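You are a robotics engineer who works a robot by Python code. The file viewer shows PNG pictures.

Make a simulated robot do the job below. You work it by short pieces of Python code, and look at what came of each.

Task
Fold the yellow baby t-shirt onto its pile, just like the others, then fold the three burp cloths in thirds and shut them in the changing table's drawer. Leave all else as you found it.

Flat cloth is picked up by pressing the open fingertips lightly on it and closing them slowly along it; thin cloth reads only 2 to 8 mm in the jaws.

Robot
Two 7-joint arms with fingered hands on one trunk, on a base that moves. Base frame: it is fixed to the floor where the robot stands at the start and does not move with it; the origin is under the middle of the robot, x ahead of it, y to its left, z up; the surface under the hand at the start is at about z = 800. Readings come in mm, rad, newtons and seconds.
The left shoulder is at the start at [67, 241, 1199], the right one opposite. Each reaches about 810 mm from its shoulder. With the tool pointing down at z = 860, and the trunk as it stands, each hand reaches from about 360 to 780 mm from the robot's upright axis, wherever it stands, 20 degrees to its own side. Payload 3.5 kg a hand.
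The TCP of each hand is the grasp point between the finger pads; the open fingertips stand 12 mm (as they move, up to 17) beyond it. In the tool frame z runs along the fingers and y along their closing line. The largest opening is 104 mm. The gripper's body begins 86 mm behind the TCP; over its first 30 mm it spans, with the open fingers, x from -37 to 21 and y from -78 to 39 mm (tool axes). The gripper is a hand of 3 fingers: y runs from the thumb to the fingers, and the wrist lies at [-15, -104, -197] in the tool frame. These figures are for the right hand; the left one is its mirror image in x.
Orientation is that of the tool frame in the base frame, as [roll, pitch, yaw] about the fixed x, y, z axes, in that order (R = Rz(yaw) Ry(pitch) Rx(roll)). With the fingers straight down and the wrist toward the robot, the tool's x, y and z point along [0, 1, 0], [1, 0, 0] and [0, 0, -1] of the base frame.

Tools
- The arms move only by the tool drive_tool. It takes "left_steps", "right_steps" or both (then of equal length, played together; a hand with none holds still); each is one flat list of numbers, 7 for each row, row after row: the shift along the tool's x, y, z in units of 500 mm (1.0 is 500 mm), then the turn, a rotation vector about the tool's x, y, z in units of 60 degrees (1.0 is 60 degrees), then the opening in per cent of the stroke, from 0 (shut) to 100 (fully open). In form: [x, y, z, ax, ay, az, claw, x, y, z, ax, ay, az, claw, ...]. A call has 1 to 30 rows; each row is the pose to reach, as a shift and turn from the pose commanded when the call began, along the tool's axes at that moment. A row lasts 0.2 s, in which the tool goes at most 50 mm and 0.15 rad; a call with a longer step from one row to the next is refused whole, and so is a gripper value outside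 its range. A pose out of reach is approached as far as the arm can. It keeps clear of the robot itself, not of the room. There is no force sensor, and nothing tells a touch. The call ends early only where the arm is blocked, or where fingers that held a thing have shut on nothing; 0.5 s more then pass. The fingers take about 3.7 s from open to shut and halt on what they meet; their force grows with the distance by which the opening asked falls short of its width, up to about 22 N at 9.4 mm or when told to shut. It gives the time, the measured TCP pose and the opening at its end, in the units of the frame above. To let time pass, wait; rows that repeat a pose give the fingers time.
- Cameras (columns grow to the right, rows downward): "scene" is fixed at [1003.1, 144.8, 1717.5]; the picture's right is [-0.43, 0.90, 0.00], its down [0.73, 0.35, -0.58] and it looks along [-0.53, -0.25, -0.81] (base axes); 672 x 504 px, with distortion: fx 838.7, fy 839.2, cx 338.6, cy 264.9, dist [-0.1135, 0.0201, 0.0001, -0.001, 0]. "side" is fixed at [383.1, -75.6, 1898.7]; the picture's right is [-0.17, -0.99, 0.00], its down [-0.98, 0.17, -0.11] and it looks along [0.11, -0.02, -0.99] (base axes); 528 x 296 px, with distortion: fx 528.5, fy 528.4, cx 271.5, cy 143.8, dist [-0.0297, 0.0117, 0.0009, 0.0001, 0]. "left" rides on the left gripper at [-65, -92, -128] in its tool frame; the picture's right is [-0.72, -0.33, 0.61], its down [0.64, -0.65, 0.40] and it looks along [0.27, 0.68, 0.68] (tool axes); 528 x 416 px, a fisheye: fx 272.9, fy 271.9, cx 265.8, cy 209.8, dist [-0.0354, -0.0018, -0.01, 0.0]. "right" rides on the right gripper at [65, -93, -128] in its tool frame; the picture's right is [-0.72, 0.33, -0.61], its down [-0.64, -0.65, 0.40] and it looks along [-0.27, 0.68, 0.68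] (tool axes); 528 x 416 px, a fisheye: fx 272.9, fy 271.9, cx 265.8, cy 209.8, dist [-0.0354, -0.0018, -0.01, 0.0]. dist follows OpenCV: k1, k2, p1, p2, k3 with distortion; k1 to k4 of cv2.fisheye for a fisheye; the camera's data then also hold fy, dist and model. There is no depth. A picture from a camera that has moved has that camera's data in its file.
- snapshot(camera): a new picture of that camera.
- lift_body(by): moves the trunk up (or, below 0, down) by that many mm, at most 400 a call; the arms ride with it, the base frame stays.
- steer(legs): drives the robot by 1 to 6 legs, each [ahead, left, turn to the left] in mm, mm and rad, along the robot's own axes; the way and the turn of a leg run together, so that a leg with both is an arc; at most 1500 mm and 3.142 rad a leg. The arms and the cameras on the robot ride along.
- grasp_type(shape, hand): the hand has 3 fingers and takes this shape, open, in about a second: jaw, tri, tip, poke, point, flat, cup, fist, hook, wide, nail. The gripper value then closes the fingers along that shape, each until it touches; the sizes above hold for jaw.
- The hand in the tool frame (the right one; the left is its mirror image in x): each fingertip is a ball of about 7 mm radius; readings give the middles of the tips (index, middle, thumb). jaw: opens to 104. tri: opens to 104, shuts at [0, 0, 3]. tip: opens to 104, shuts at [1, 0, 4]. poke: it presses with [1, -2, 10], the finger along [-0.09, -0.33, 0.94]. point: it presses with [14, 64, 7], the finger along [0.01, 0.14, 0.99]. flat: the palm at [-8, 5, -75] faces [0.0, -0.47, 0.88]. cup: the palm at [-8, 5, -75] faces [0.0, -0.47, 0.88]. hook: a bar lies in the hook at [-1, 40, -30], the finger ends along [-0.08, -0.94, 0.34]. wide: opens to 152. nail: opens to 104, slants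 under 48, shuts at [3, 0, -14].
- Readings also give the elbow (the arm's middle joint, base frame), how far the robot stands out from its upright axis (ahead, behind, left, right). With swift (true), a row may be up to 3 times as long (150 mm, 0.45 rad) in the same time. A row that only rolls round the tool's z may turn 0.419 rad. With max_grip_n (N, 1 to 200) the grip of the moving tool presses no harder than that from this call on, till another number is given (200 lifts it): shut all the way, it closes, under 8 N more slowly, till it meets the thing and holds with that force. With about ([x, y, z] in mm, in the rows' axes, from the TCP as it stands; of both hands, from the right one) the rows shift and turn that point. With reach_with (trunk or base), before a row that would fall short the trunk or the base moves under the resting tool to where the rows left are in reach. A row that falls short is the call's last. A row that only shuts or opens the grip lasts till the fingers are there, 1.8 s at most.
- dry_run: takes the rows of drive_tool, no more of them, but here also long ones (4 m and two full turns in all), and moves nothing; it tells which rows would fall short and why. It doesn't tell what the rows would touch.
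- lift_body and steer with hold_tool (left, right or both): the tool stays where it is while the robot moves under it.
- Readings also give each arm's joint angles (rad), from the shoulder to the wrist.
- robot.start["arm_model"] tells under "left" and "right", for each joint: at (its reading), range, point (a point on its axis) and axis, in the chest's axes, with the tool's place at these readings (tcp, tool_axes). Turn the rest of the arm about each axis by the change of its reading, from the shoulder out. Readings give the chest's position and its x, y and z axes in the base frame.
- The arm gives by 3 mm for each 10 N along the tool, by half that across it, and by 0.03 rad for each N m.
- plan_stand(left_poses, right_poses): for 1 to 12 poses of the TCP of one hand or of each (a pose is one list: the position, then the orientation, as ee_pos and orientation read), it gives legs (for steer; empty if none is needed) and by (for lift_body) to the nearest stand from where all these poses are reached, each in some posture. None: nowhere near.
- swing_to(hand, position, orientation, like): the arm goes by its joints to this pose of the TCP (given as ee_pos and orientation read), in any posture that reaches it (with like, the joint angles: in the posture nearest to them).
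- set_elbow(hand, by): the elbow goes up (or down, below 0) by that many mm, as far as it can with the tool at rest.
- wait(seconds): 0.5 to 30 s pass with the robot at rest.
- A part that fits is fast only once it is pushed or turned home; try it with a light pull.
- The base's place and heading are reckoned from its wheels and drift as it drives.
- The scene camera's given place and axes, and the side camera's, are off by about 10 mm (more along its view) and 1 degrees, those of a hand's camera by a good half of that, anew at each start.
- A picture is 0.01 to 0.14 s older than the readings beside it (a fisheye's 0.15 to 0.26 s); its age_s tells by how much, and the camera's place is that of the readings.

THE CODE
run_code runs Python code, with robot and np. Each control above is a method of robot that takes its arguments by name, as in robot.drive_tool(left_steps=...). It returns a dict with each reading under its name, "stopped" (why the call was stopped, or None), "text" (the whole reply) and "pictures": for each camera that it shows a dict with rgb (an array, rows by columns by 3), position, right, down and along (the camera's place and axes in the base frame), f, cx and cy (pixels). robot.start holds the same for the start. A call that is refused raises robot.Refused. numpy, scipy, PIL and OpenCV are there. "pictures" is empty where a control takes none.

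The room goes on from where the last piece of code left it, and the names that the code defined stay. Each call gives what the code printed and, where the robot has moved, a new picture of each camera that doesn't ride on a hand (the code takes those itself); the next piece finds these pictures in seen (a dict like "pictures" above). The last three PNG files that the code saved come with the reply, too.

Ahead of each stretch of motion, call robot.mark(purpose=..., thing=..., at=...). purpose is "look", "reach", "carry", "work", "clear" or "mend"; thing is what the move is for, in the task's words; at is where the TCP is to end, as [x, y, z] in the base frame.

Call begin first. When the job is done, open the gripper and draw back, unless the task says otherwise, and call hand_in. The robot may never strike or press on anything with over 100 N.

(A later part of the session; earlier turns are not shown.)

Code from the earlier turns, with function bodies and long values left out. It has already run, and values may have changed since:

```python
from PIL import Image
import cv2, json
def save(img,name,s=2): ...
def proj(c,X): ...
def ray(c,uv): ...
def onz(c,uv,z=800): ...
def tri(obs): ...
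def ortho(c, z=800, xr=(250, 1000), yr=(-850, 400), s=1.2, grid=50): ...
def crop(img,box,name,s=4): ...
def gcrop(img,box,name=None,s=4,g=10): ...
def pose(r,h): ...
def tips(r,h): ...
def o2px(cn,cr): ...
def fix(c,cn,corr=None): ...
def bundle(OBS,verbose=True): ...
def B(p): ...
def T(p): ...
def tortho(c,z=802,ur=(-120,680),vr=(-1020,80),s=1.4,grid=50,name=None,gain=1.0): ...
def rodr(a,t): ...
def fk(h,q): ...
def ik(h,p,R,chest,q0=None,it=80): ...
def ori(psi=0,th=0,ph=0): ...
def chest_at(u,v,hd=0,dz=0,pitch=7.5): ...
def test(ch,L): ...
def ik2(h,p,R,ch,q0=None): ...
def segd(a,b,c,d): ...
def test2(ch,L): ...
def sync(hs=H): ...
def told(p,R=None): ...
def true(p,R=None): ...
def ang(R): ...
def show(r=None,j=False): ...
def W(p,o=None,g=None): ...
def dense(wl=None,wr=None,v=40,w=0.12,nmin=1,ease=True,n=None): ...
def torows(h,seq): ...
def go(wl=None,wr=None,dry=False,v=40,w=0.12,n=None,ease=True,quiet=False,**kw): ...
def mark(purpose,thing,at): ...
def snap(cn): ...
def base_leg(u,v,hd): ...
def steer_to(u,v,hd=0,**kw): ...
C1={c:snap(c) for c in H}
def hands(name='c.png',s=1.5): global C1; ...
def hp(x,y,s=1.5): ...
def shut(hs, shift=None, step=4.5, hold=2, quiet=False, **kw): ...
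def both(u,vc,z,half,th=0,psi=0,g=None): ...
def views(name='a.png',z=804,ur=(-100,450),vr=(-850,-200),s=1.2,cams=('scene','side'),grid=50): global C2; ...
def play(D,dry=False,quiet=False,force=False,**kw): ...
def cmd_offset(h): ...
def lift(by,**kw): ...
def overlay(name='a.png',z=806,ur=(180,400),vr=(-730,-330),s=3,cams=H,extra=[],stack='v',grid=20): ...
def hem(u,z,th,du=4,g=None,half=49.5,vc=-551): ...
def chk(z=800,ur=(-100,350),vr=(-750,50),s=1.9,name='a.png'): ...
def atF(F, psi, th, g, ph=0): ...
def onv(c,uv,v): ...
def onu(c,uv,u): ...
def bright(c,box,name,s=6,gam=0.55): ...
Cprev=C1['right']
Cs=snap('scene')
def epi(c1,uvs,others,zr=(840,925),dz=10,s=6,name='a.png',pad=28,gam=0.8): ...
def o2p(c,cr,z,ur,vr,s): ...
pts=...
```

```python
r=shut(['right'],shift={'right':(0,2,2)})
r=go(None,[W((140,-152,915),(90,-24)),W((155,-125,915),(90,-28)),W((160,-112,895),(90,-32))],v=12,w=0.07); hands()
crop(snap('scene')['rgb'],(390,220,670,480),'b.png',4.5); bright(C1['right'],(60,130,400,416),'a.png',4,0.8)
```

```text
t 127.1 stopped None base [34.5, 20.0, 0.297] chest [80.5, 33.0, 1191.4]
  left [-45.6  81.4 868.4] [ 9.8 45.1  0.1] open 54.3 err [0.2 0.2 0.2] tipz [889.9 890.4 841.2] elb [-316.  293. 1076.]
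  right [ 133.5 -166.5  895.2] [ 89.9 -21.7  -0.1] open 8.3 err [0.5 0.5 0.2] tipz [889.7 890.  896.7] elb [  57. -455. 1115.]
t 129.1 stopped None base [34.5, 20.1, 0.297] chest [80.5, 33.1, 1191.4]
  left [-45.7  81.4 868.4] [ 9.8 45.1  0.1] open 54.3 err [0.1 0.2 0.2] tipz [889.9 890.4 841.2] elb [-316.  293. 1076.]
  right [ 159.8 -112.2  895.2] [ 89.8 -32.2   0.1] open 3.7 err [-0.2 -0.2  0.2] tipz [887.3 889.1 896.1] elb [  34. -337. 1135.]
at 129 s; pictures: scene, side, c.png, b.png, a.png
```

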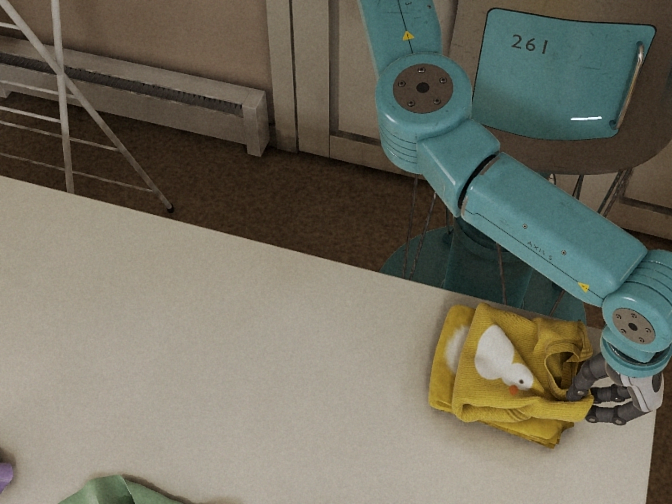

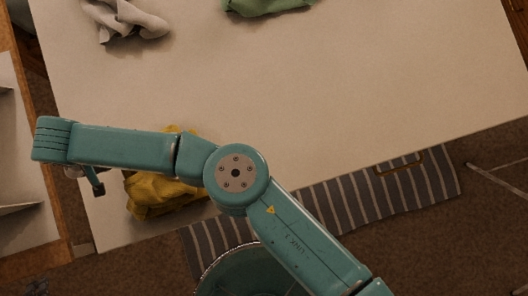

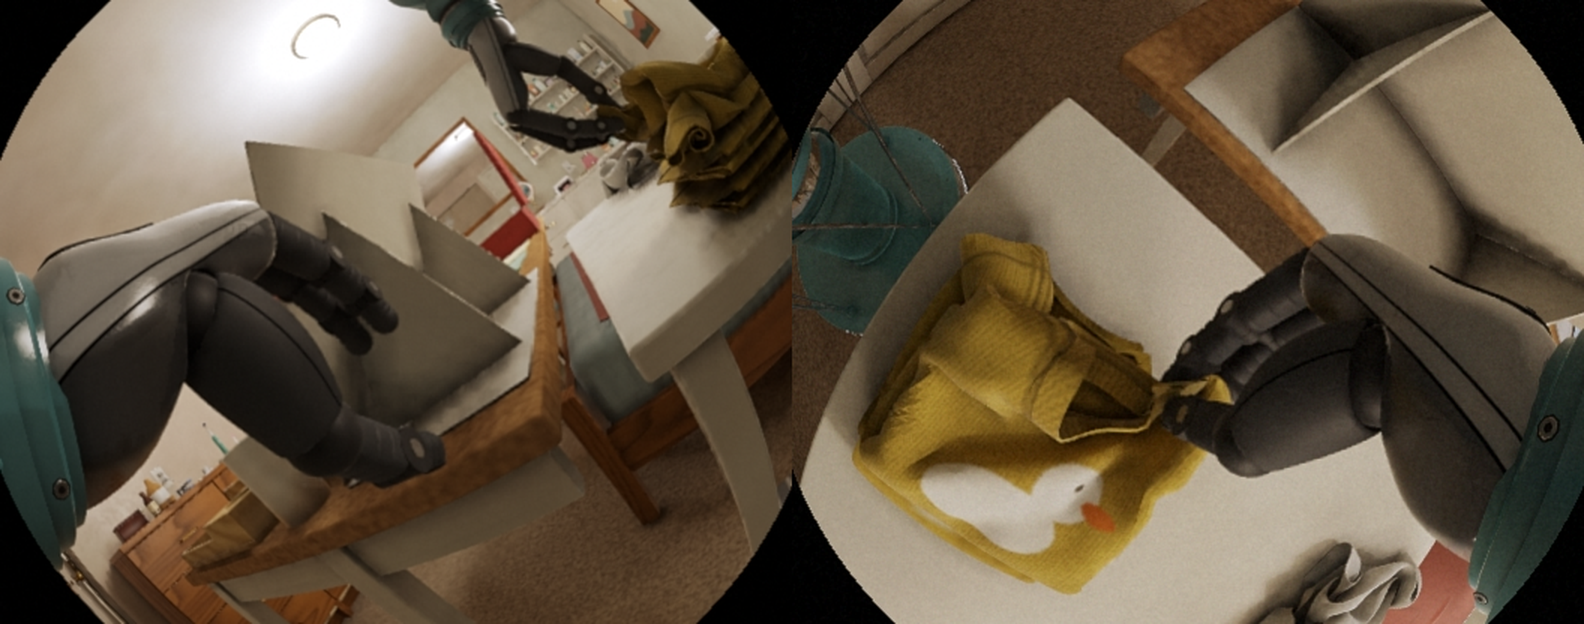

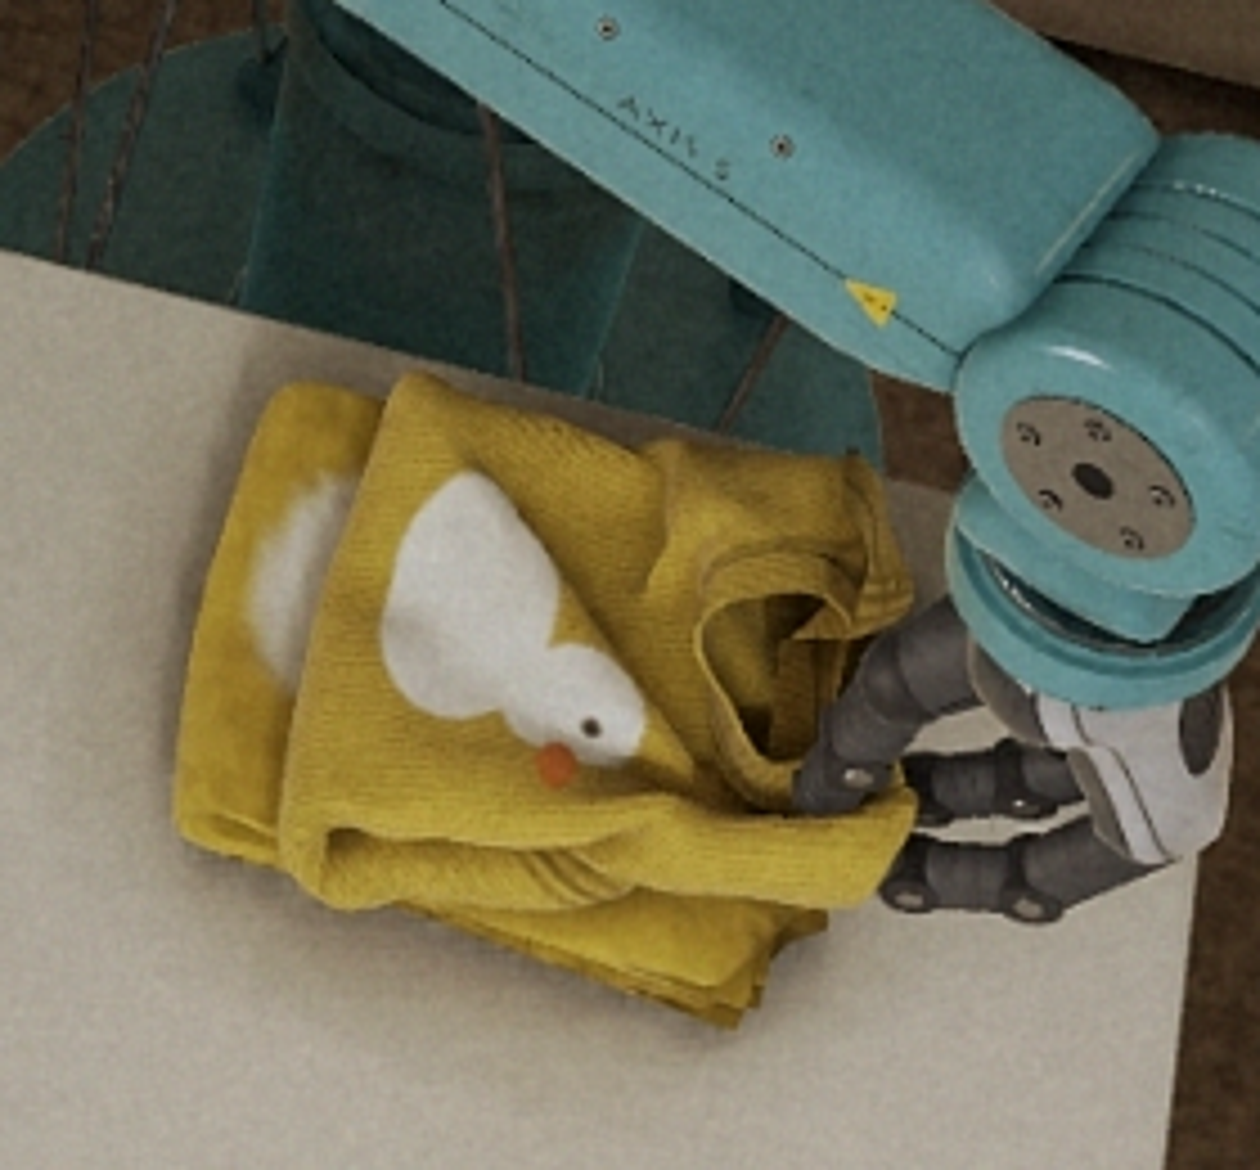

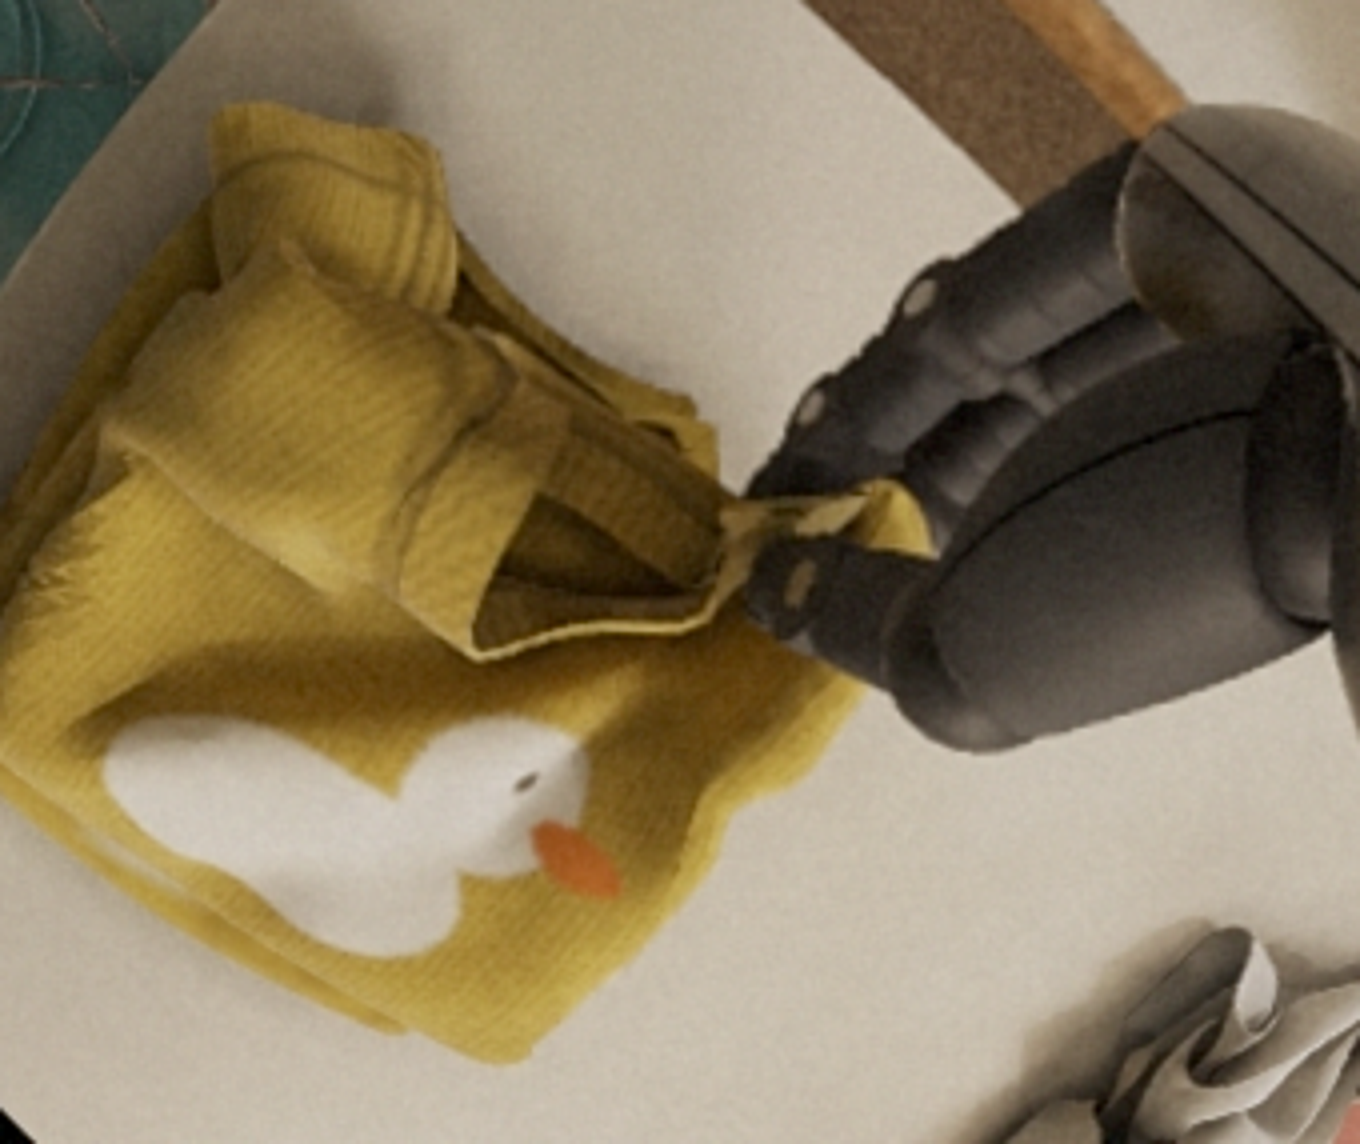

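```python
wr=[W((163,-116,880),(90,-34),0),W((163,-112,880),(90,-34),22),W((163,-82,888),(90,-32),30),W((165,-75,925),(88,-22),36),W((150,-105,945),(84,-10),40)]
r=go(None,wr,v=[10,8,14,18,22]); hands()
tortho(C1['right'],z=878,ur=(10,220),vr=(-300,-50),s=5,grid=20,name='a.png',gain=1.25)
Cs=snap('scene'); crop(Cs['rgb'],(390,220,670,480),'b.png',4.5)
```

```text
t 132.6 stopped None base [34.5, 20.1, 0.297] chest [80.8, 33.2, 1190.5]
  left [-45.5  81.6 868.4] [ 9.8 45.1  0.1] open 54.3 err [0.3 0.4 0.2] tipz [889.9 890.4 841.2] elb [-316.  294. 1076.]
  right [ 150.  -105.5  944.9] [ 83.8 -10.2  -0.2] open 38.6 err [-0.  -0.5 -0.1] tipz [935.7 935.9 947.4] elb [  63. -438. 1142.]
at 133 s; pictures: scene, side, c.png, a.png, b.png
```

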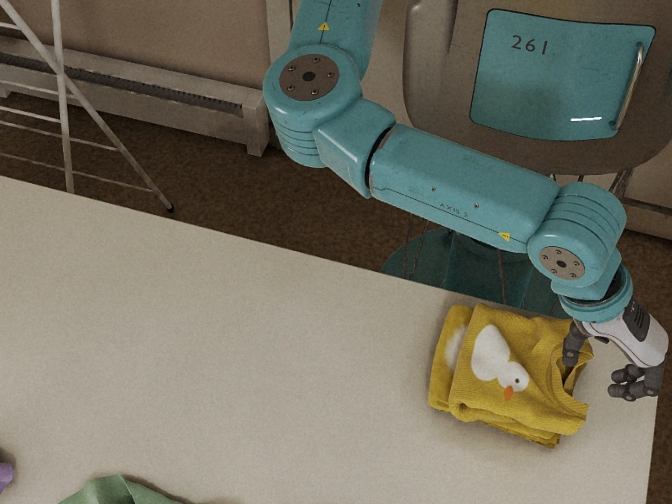

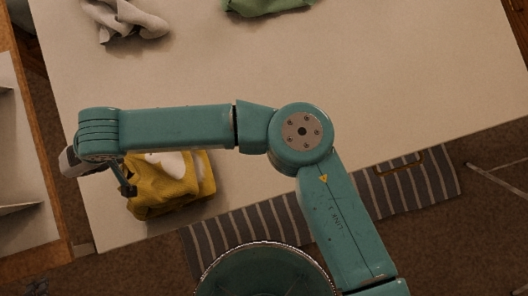

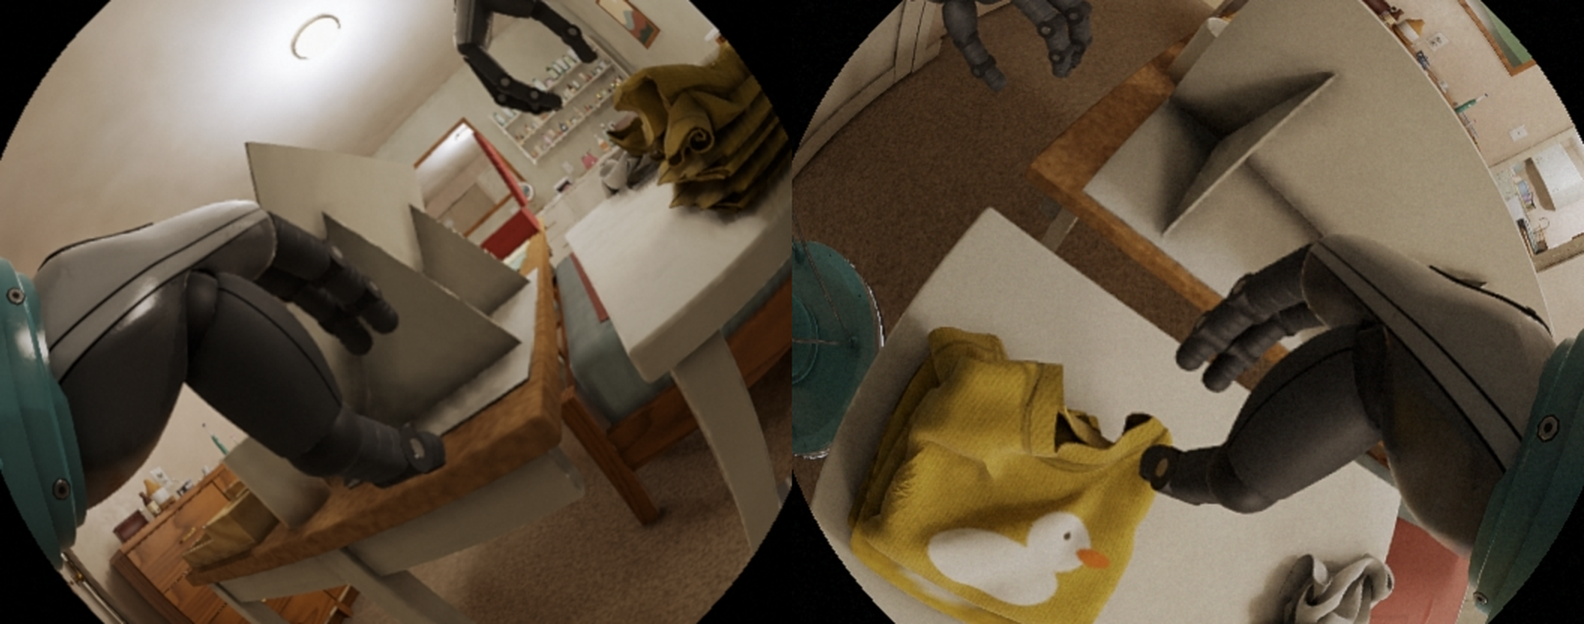

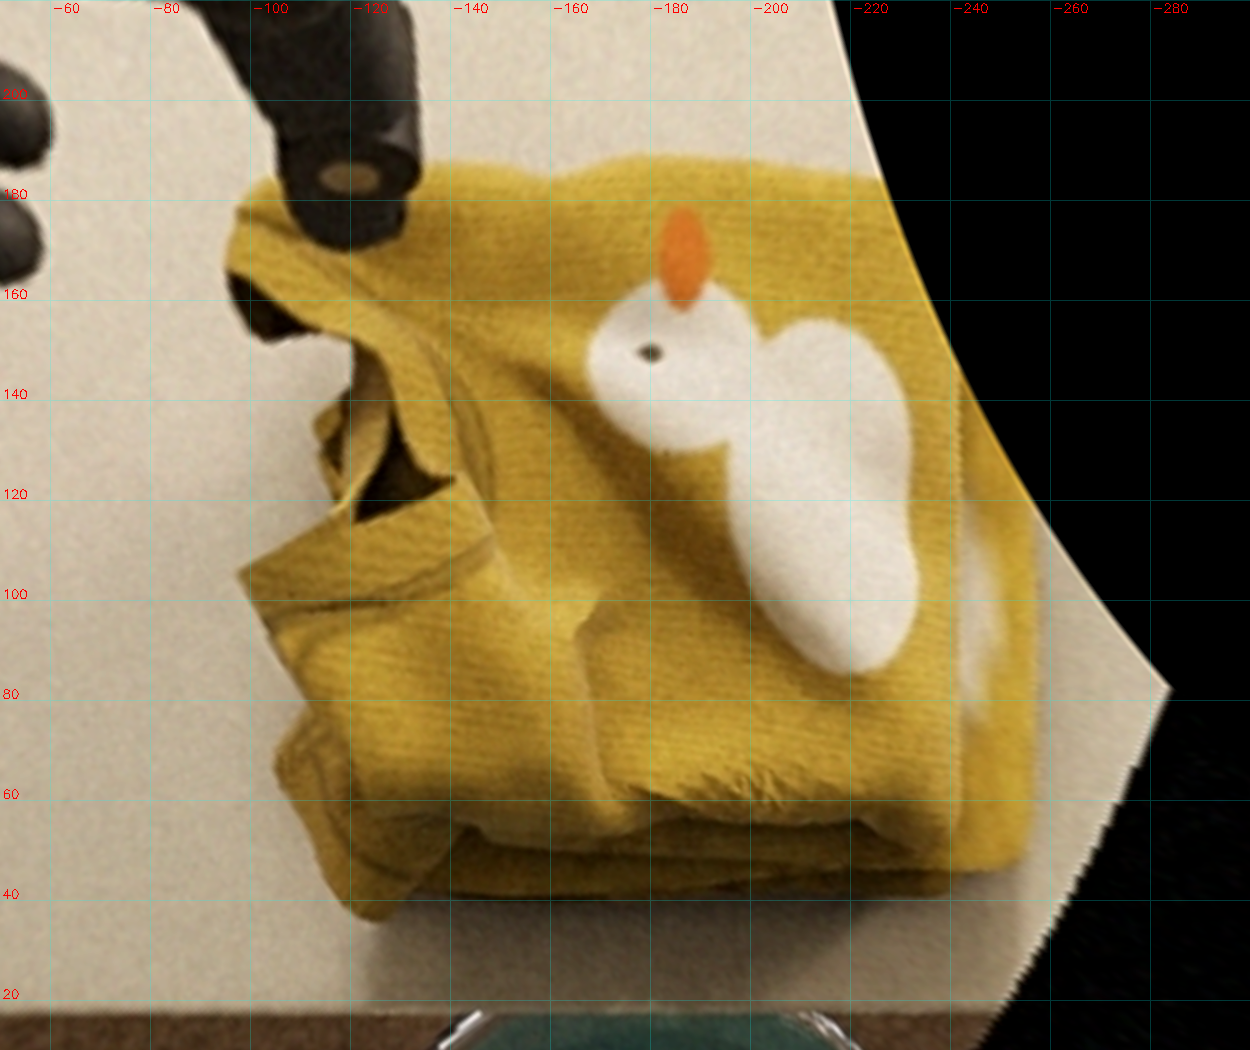

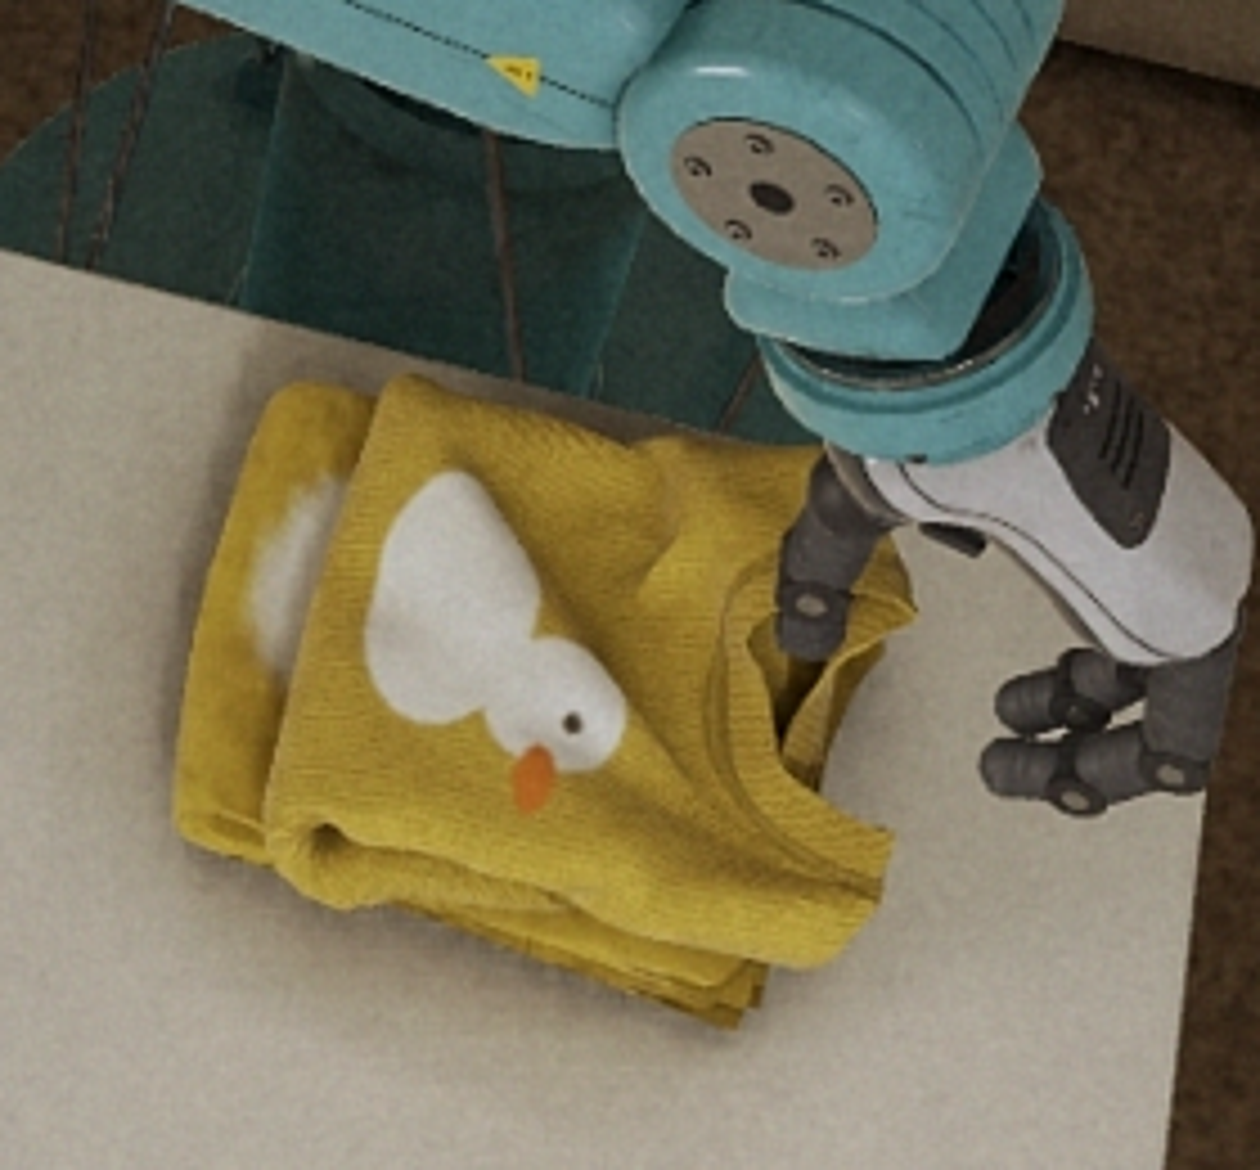

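```python
def rp(cr): return (C1['right'],o2p(C1['right'],cr,878,(10,220),(-300,-50),5))
def sp(p): return (Cs,(np.array(p)+.5)/4.5-.5+[390,220])
for nm,a,b in [('near collar',(238,575),(915,608)),('far collar',(228,268),(893,830)),('eye',(651,353),(573,722)),('beak',(685,207),(527,812)),('near fold corner',(955,830),(408,375)),('crinkle',(760,780),(560,428))]:
    Xp,e=tri([rp(a),sp(b)]); print(nm,np.round(T(Xp)),e)
bright(C1['left'],(390,10,528,160),'a.png',7,0.7)
```

```text
near collar [ 102. -102.  896.] [[0.4, -1.1], [-0.8, 0.0]]
far collar [162. -98. 889.] [[0.5, -1.2], [-1.1, -0.0]]
eye [ 149. -178.  879.] [[1.1, -1.6], [-1.5, -0.6]]
beak [ 178. -185.  880.] [[1.1, -1.7], [-1.6, -0.7]]
near fold corner [  55. -240.  873.] [[2.4, -1.3], [-1.5, -1.9]]
crinkle [  65. -199.  881.] [[2.5, -2.1], [-1.9, -1.5]]
at 133 s; pictures: a.png
```

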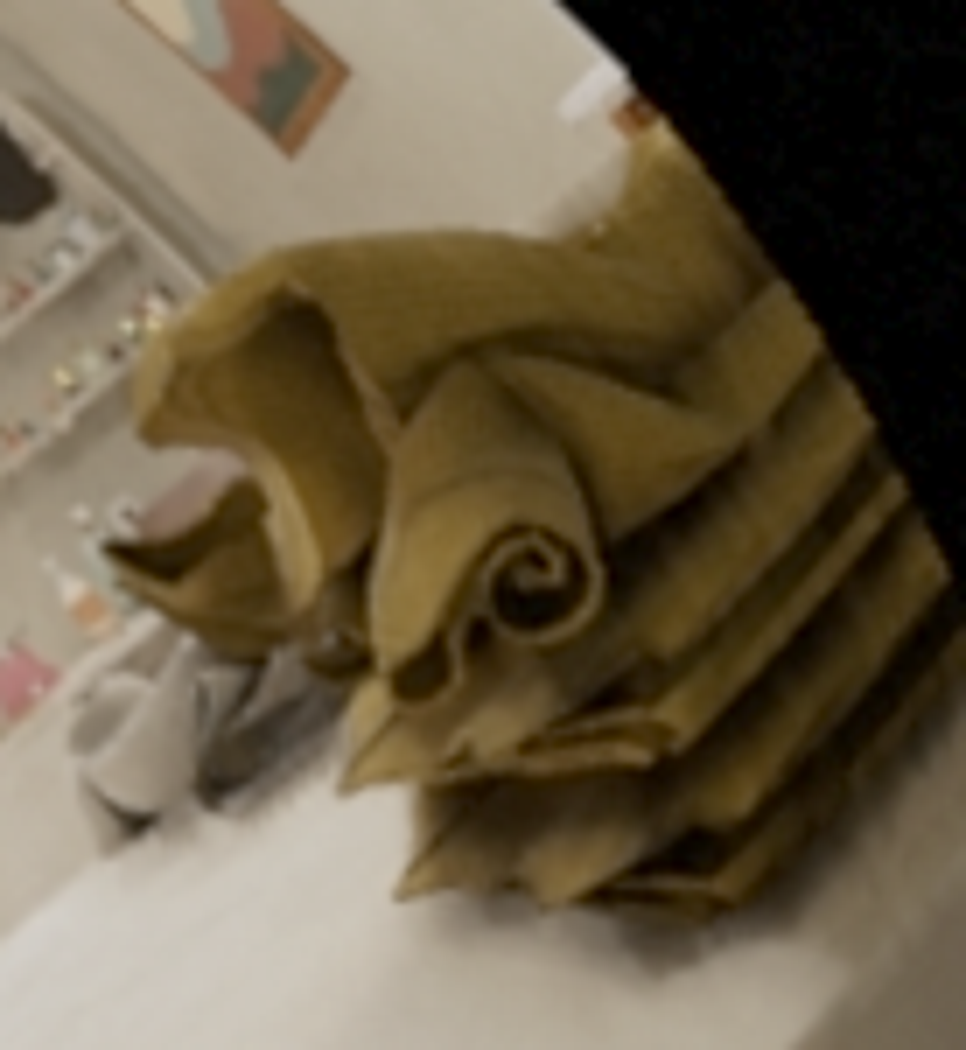

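```python
wr=[W((140,-170,945),(62,-5),60),W((125,-215,935),(35,0),80),W((118,-230,920),(12,0),92),W((118,-232,915),(8,0),94)]
wl=[W((-45,30,905),(-15,38),48),W((-10,-45,935),(-42,30),42),W((70,-100,938),(-66,24),40),W((94,-108,925),(-70,22),40)]
go(wl,wr,dry=True,v=30)
```

```text
14 rows: left hand would fall short: row 4, 5, 6, 7, 8, 9, 10 (row 4: joint 4 at its end (1 is at the shoulder); short by 16.0 mm and 0.105 rad; another posture of the arm reaches the last pose; with reach_with the robot looks for a place from which the rows are in reach)
at 133 s; pictures: scene, side
```

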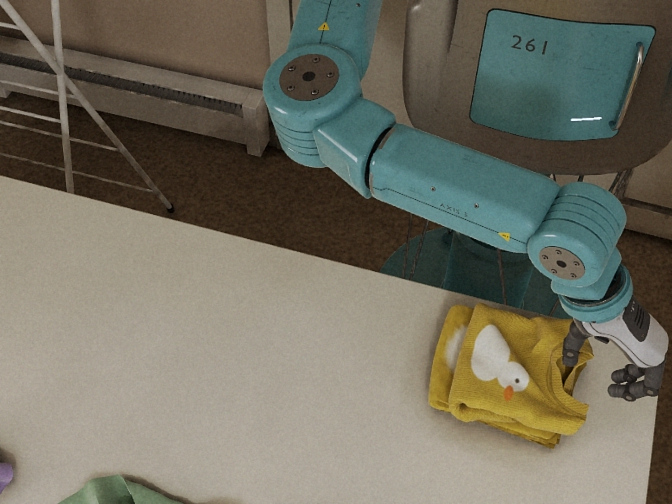

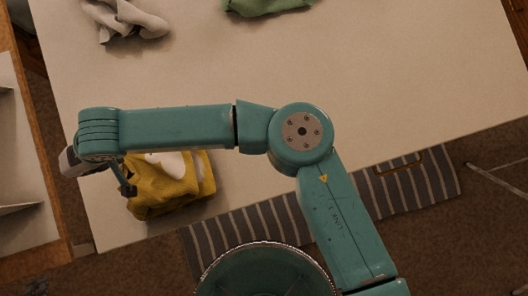

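```python
import time
show(j=True)
sc=snap('scene'); sd=snap('side')
Image.fromarray(np.clip(sc['rgb']*1.2,0,255).astype(np.uint8)).resize((1344,1008),Image.LANCZOS).save('a.png')
views('b.png',z=870,ur=(-20,260),vr=(-330,-30),s=2.5,cams=('scene','side'),grid=20)
hands()
```

```text
t 132.6 stopped None base [34.5, 20.1, 0.297] chest [80.8, 33.2, 1190.5]
  left [-45.5  81.6 868.4] [ 9.8 45.1  0.1] open 54.3 err [0.3 0.4 0.2] tipz [889.9 890.4 841.2] elb [-316.  294. 1076.]
     q [0.569, 1.257, -1.777, 2.402, -1.203, -1.48, 1.997] [[-5.5, 34.2, 3.9], [11.0, 35.0, 4.0], [0.0, -35.0, 3.4]]
  right [ 150.  -105.5  944.9] [ 83.8 -10.2  -0.2] open 38.6 err [-0.  -0.5 -0.1] tipz [935.7 935.9 947.4] elb [  63. -438. 1142.]
     q [1.546, 0.175, -1.429, 1.356, 1.45, -1.18, -0.147] [[5.3, 27.4, 4.4], [-10.7, 27.0, 4.3], [-0.6, -27.6, 2.4]]
at 133 s; pictures: a.png, b.png, c.png
```

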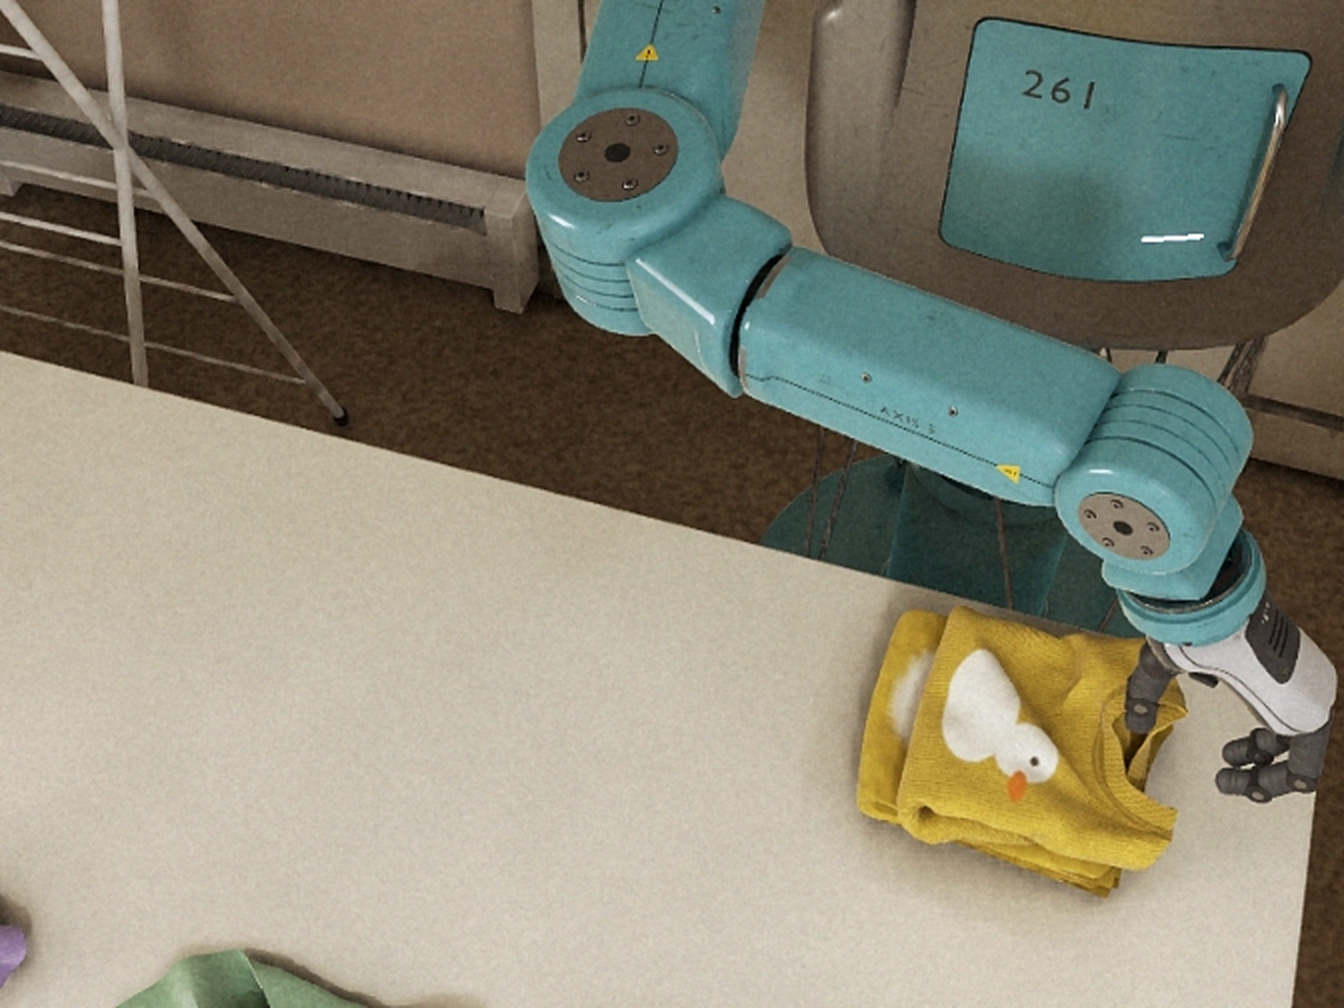

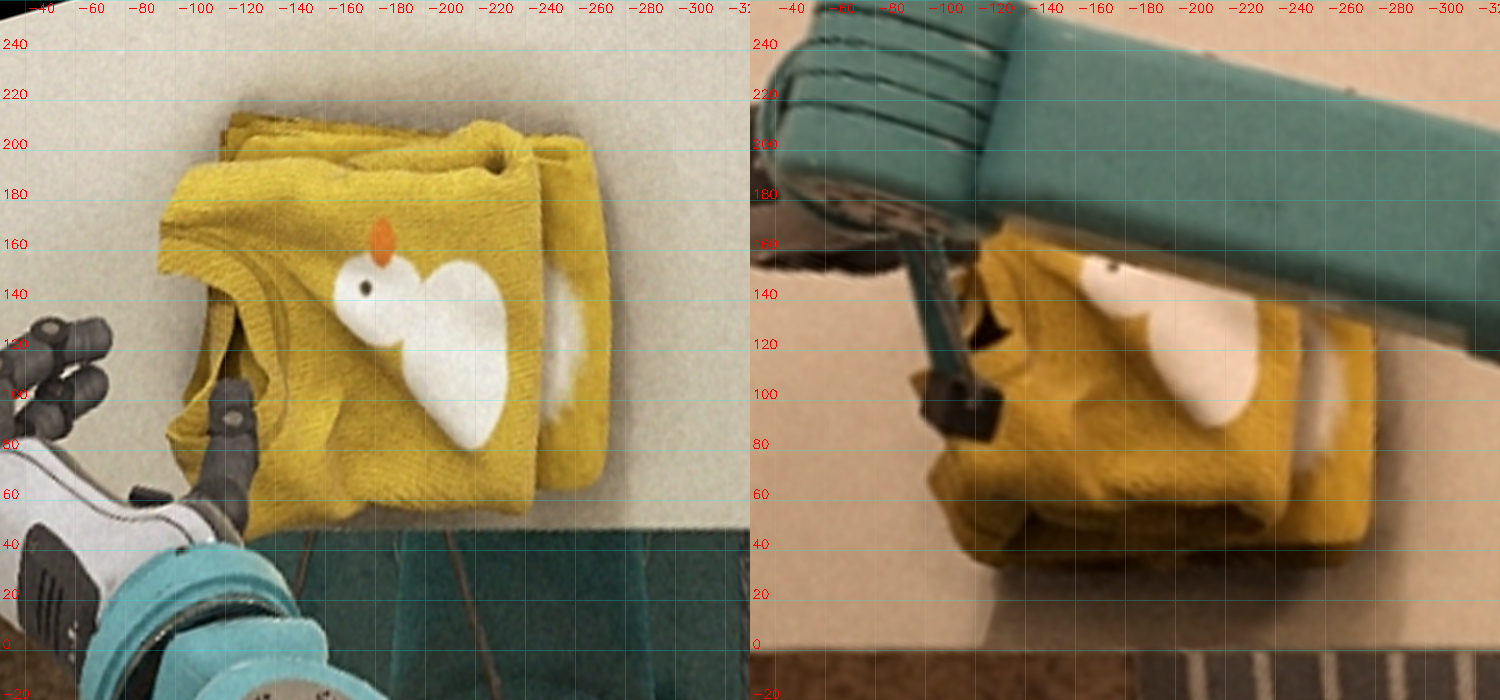

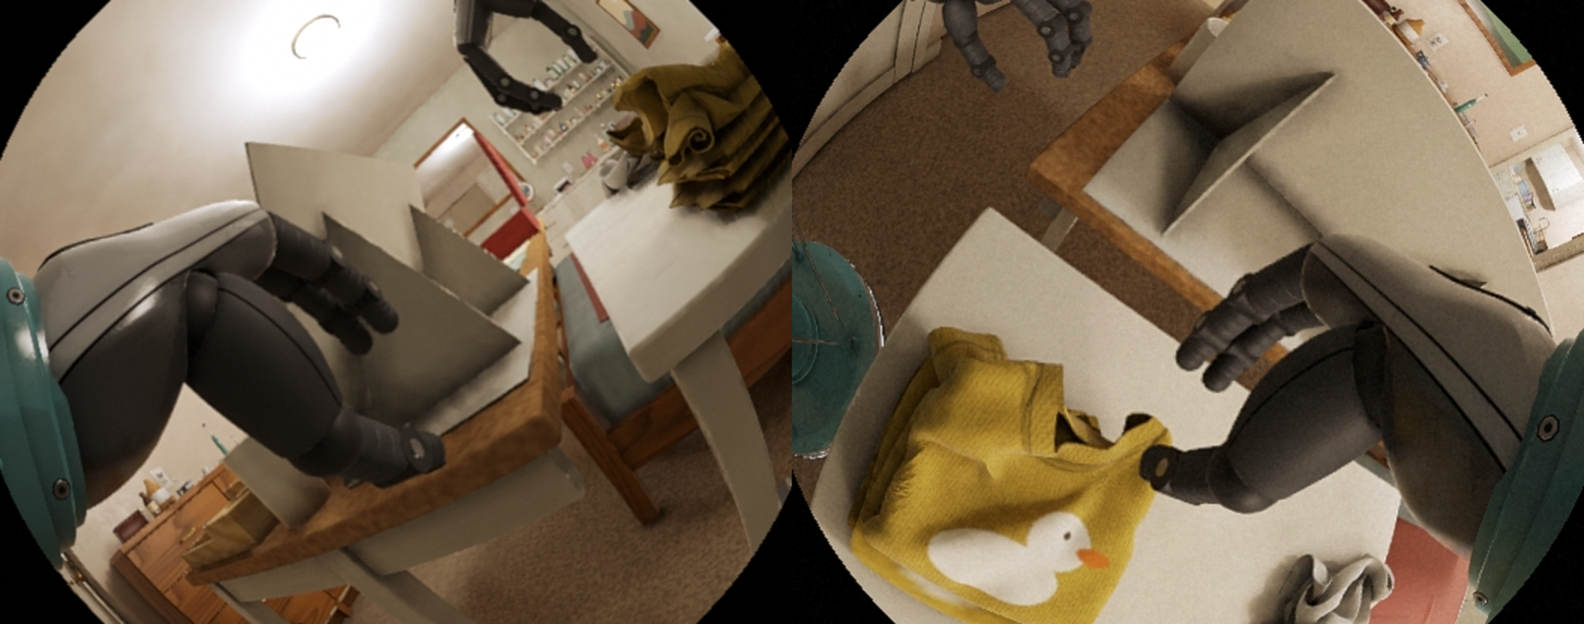

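```python
cl=snap('left'); cr=snap('right')
def zoom(c,box,s=6,gain=1.0,gam=1.0):
    x0,y0,x1,y1=box
    im=c['rgb'][y0:y1,x0:x1].astype(float)/255
    im=np.clip((im**gam)*gain,0,1)
    return Image.fromarray((im*255).astype(np.uint8)).resize(((x1-x0)*s,(y1-y0)*s),Image.LANCZOS)
zoom(cl,(380,20,528,160),7,1.3,0.65).save('a.png')
zoom(cr,(20,200,280,416),5,1.1,0.8).save('b.png')
zoom(snap('scene'),(410,280,630,470),6,1.2,0.9).save('c.png')
```

```text
at 133 s; pictures: a.png, b.png, c.png
```

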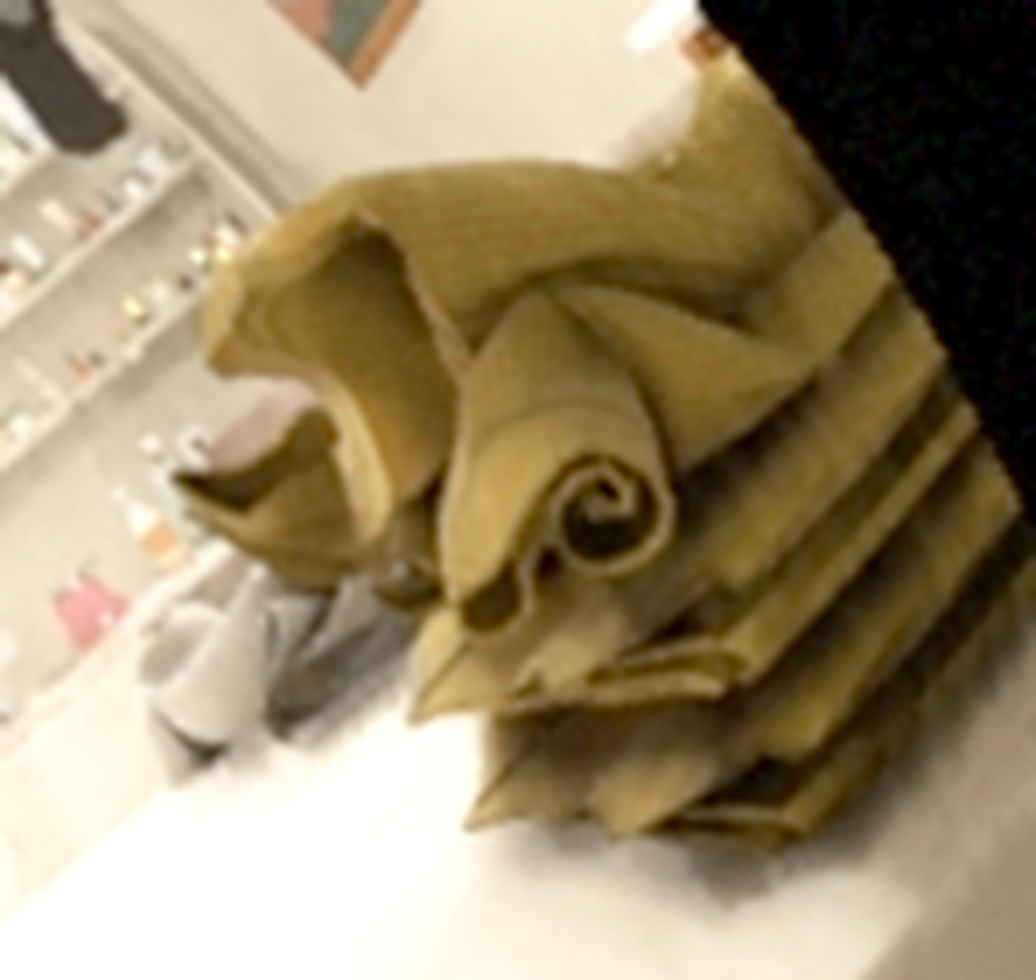

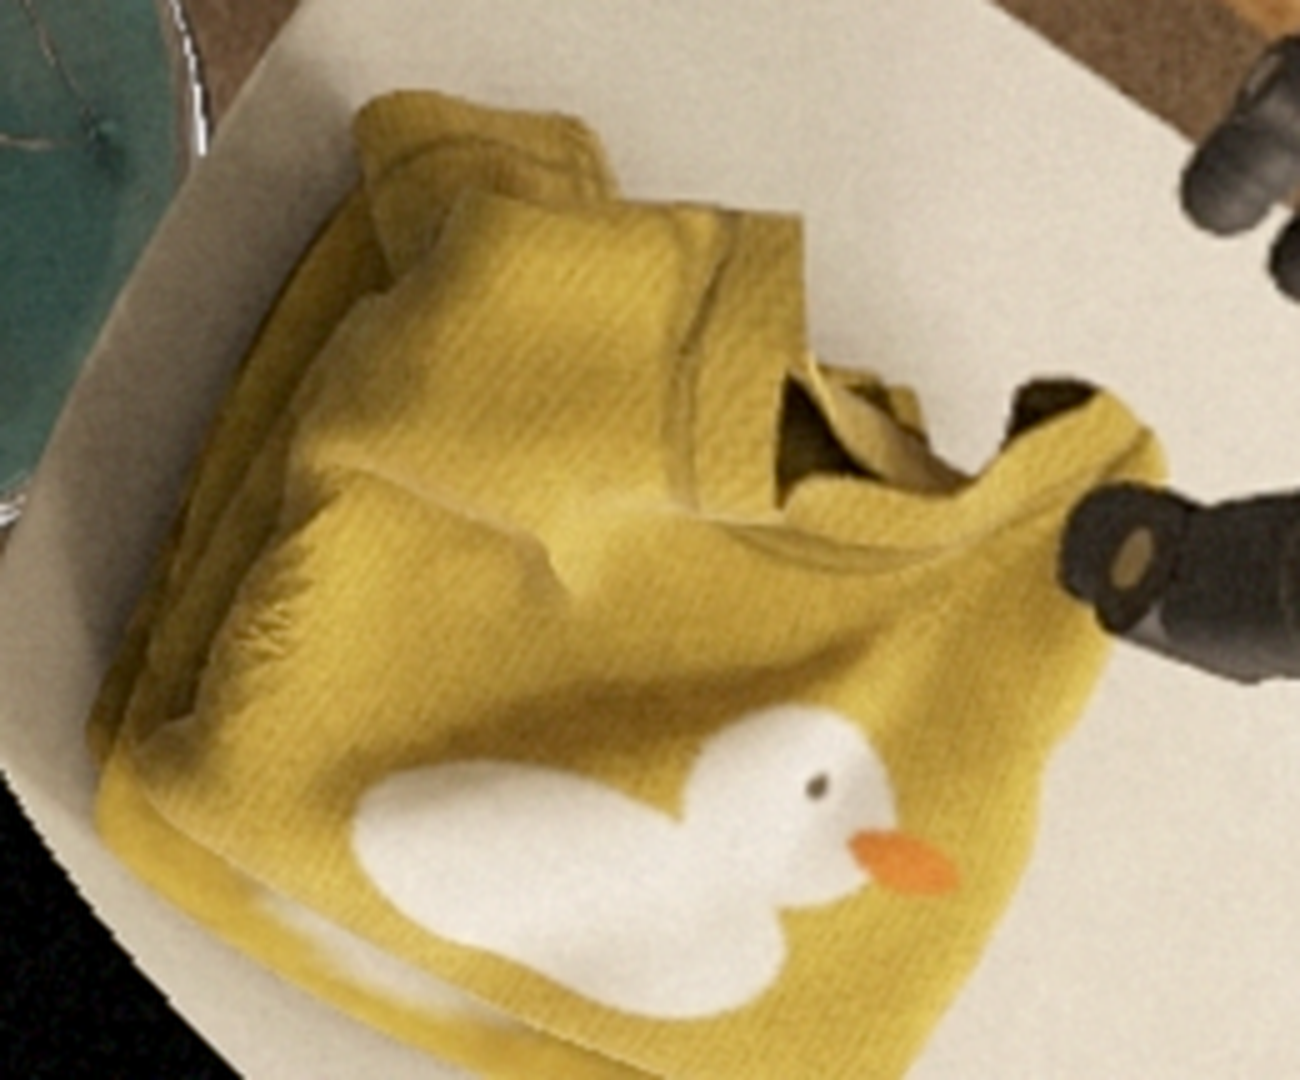

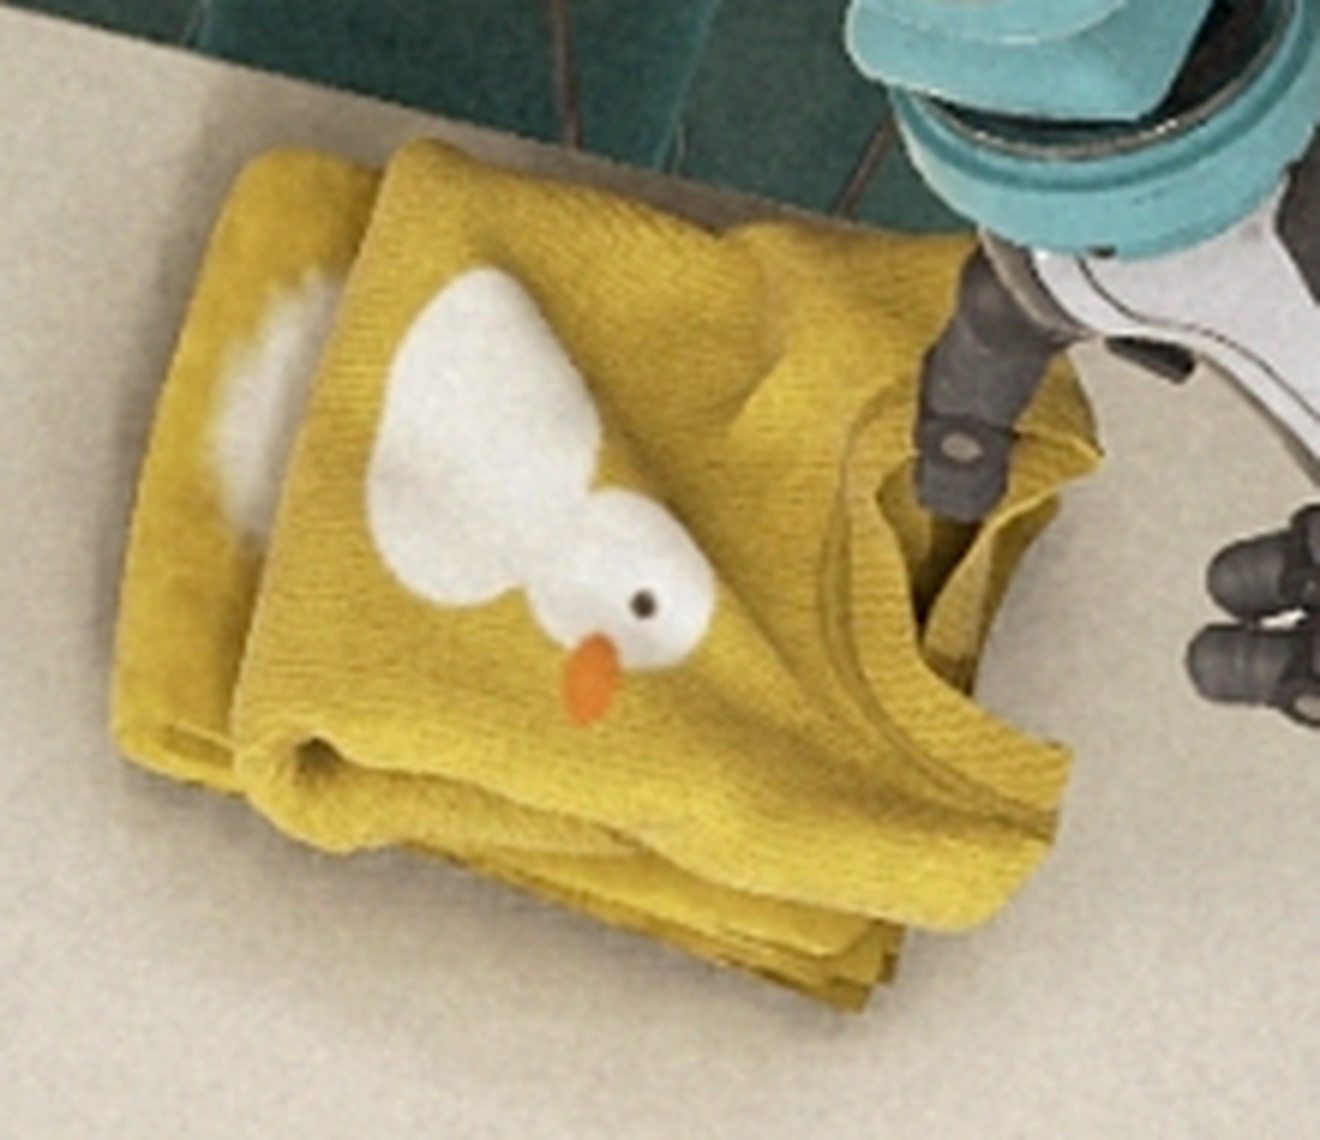

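```python
def zp(x,y,box,s): return np.array([box[0]+(x+.5)/s-.5,box[1]+(y+.5)/s-.5])
bl=(380,20); br=(20,200)
for nm,a,b in [('collar corner',(212,365),(803,215)),('shoulder corner',(360,215),(470,192)),('hem tip',(460,605),(580,120)),('hem roll',(600,455),(400,92))]:
    print(nm,tri([(cl,zp(*a,bl,7)),(cr,zp(*b,br,5))]))
go(None,[W((108,-105,925),(90,-22),38),W((92,-108,893),(90,-25),38)],dry=True,v=[30,18])
```

```text
collar corner (array([456.53058149, 213.53379029, 896.93816275]), [[0.9, -0.3], [1.1, -1.0]])
shoulder corner (array([417.52805035, 184.24627933, 897.62047761]), [[2.1, -1.3], [3.2, -2.2]])
hem tip (array([419.08594867, 213.86469278, 850.21481276]), [[1.0, -0.4], [1.0, -0.8]])
hem roll (array([391.64736594, 191.20237235, 856.68487011]), [[-0.8, 0.5], [-1.0, 0.6]])
5 rows: every row is in reach
at 133 s; pictures: scene, side
```

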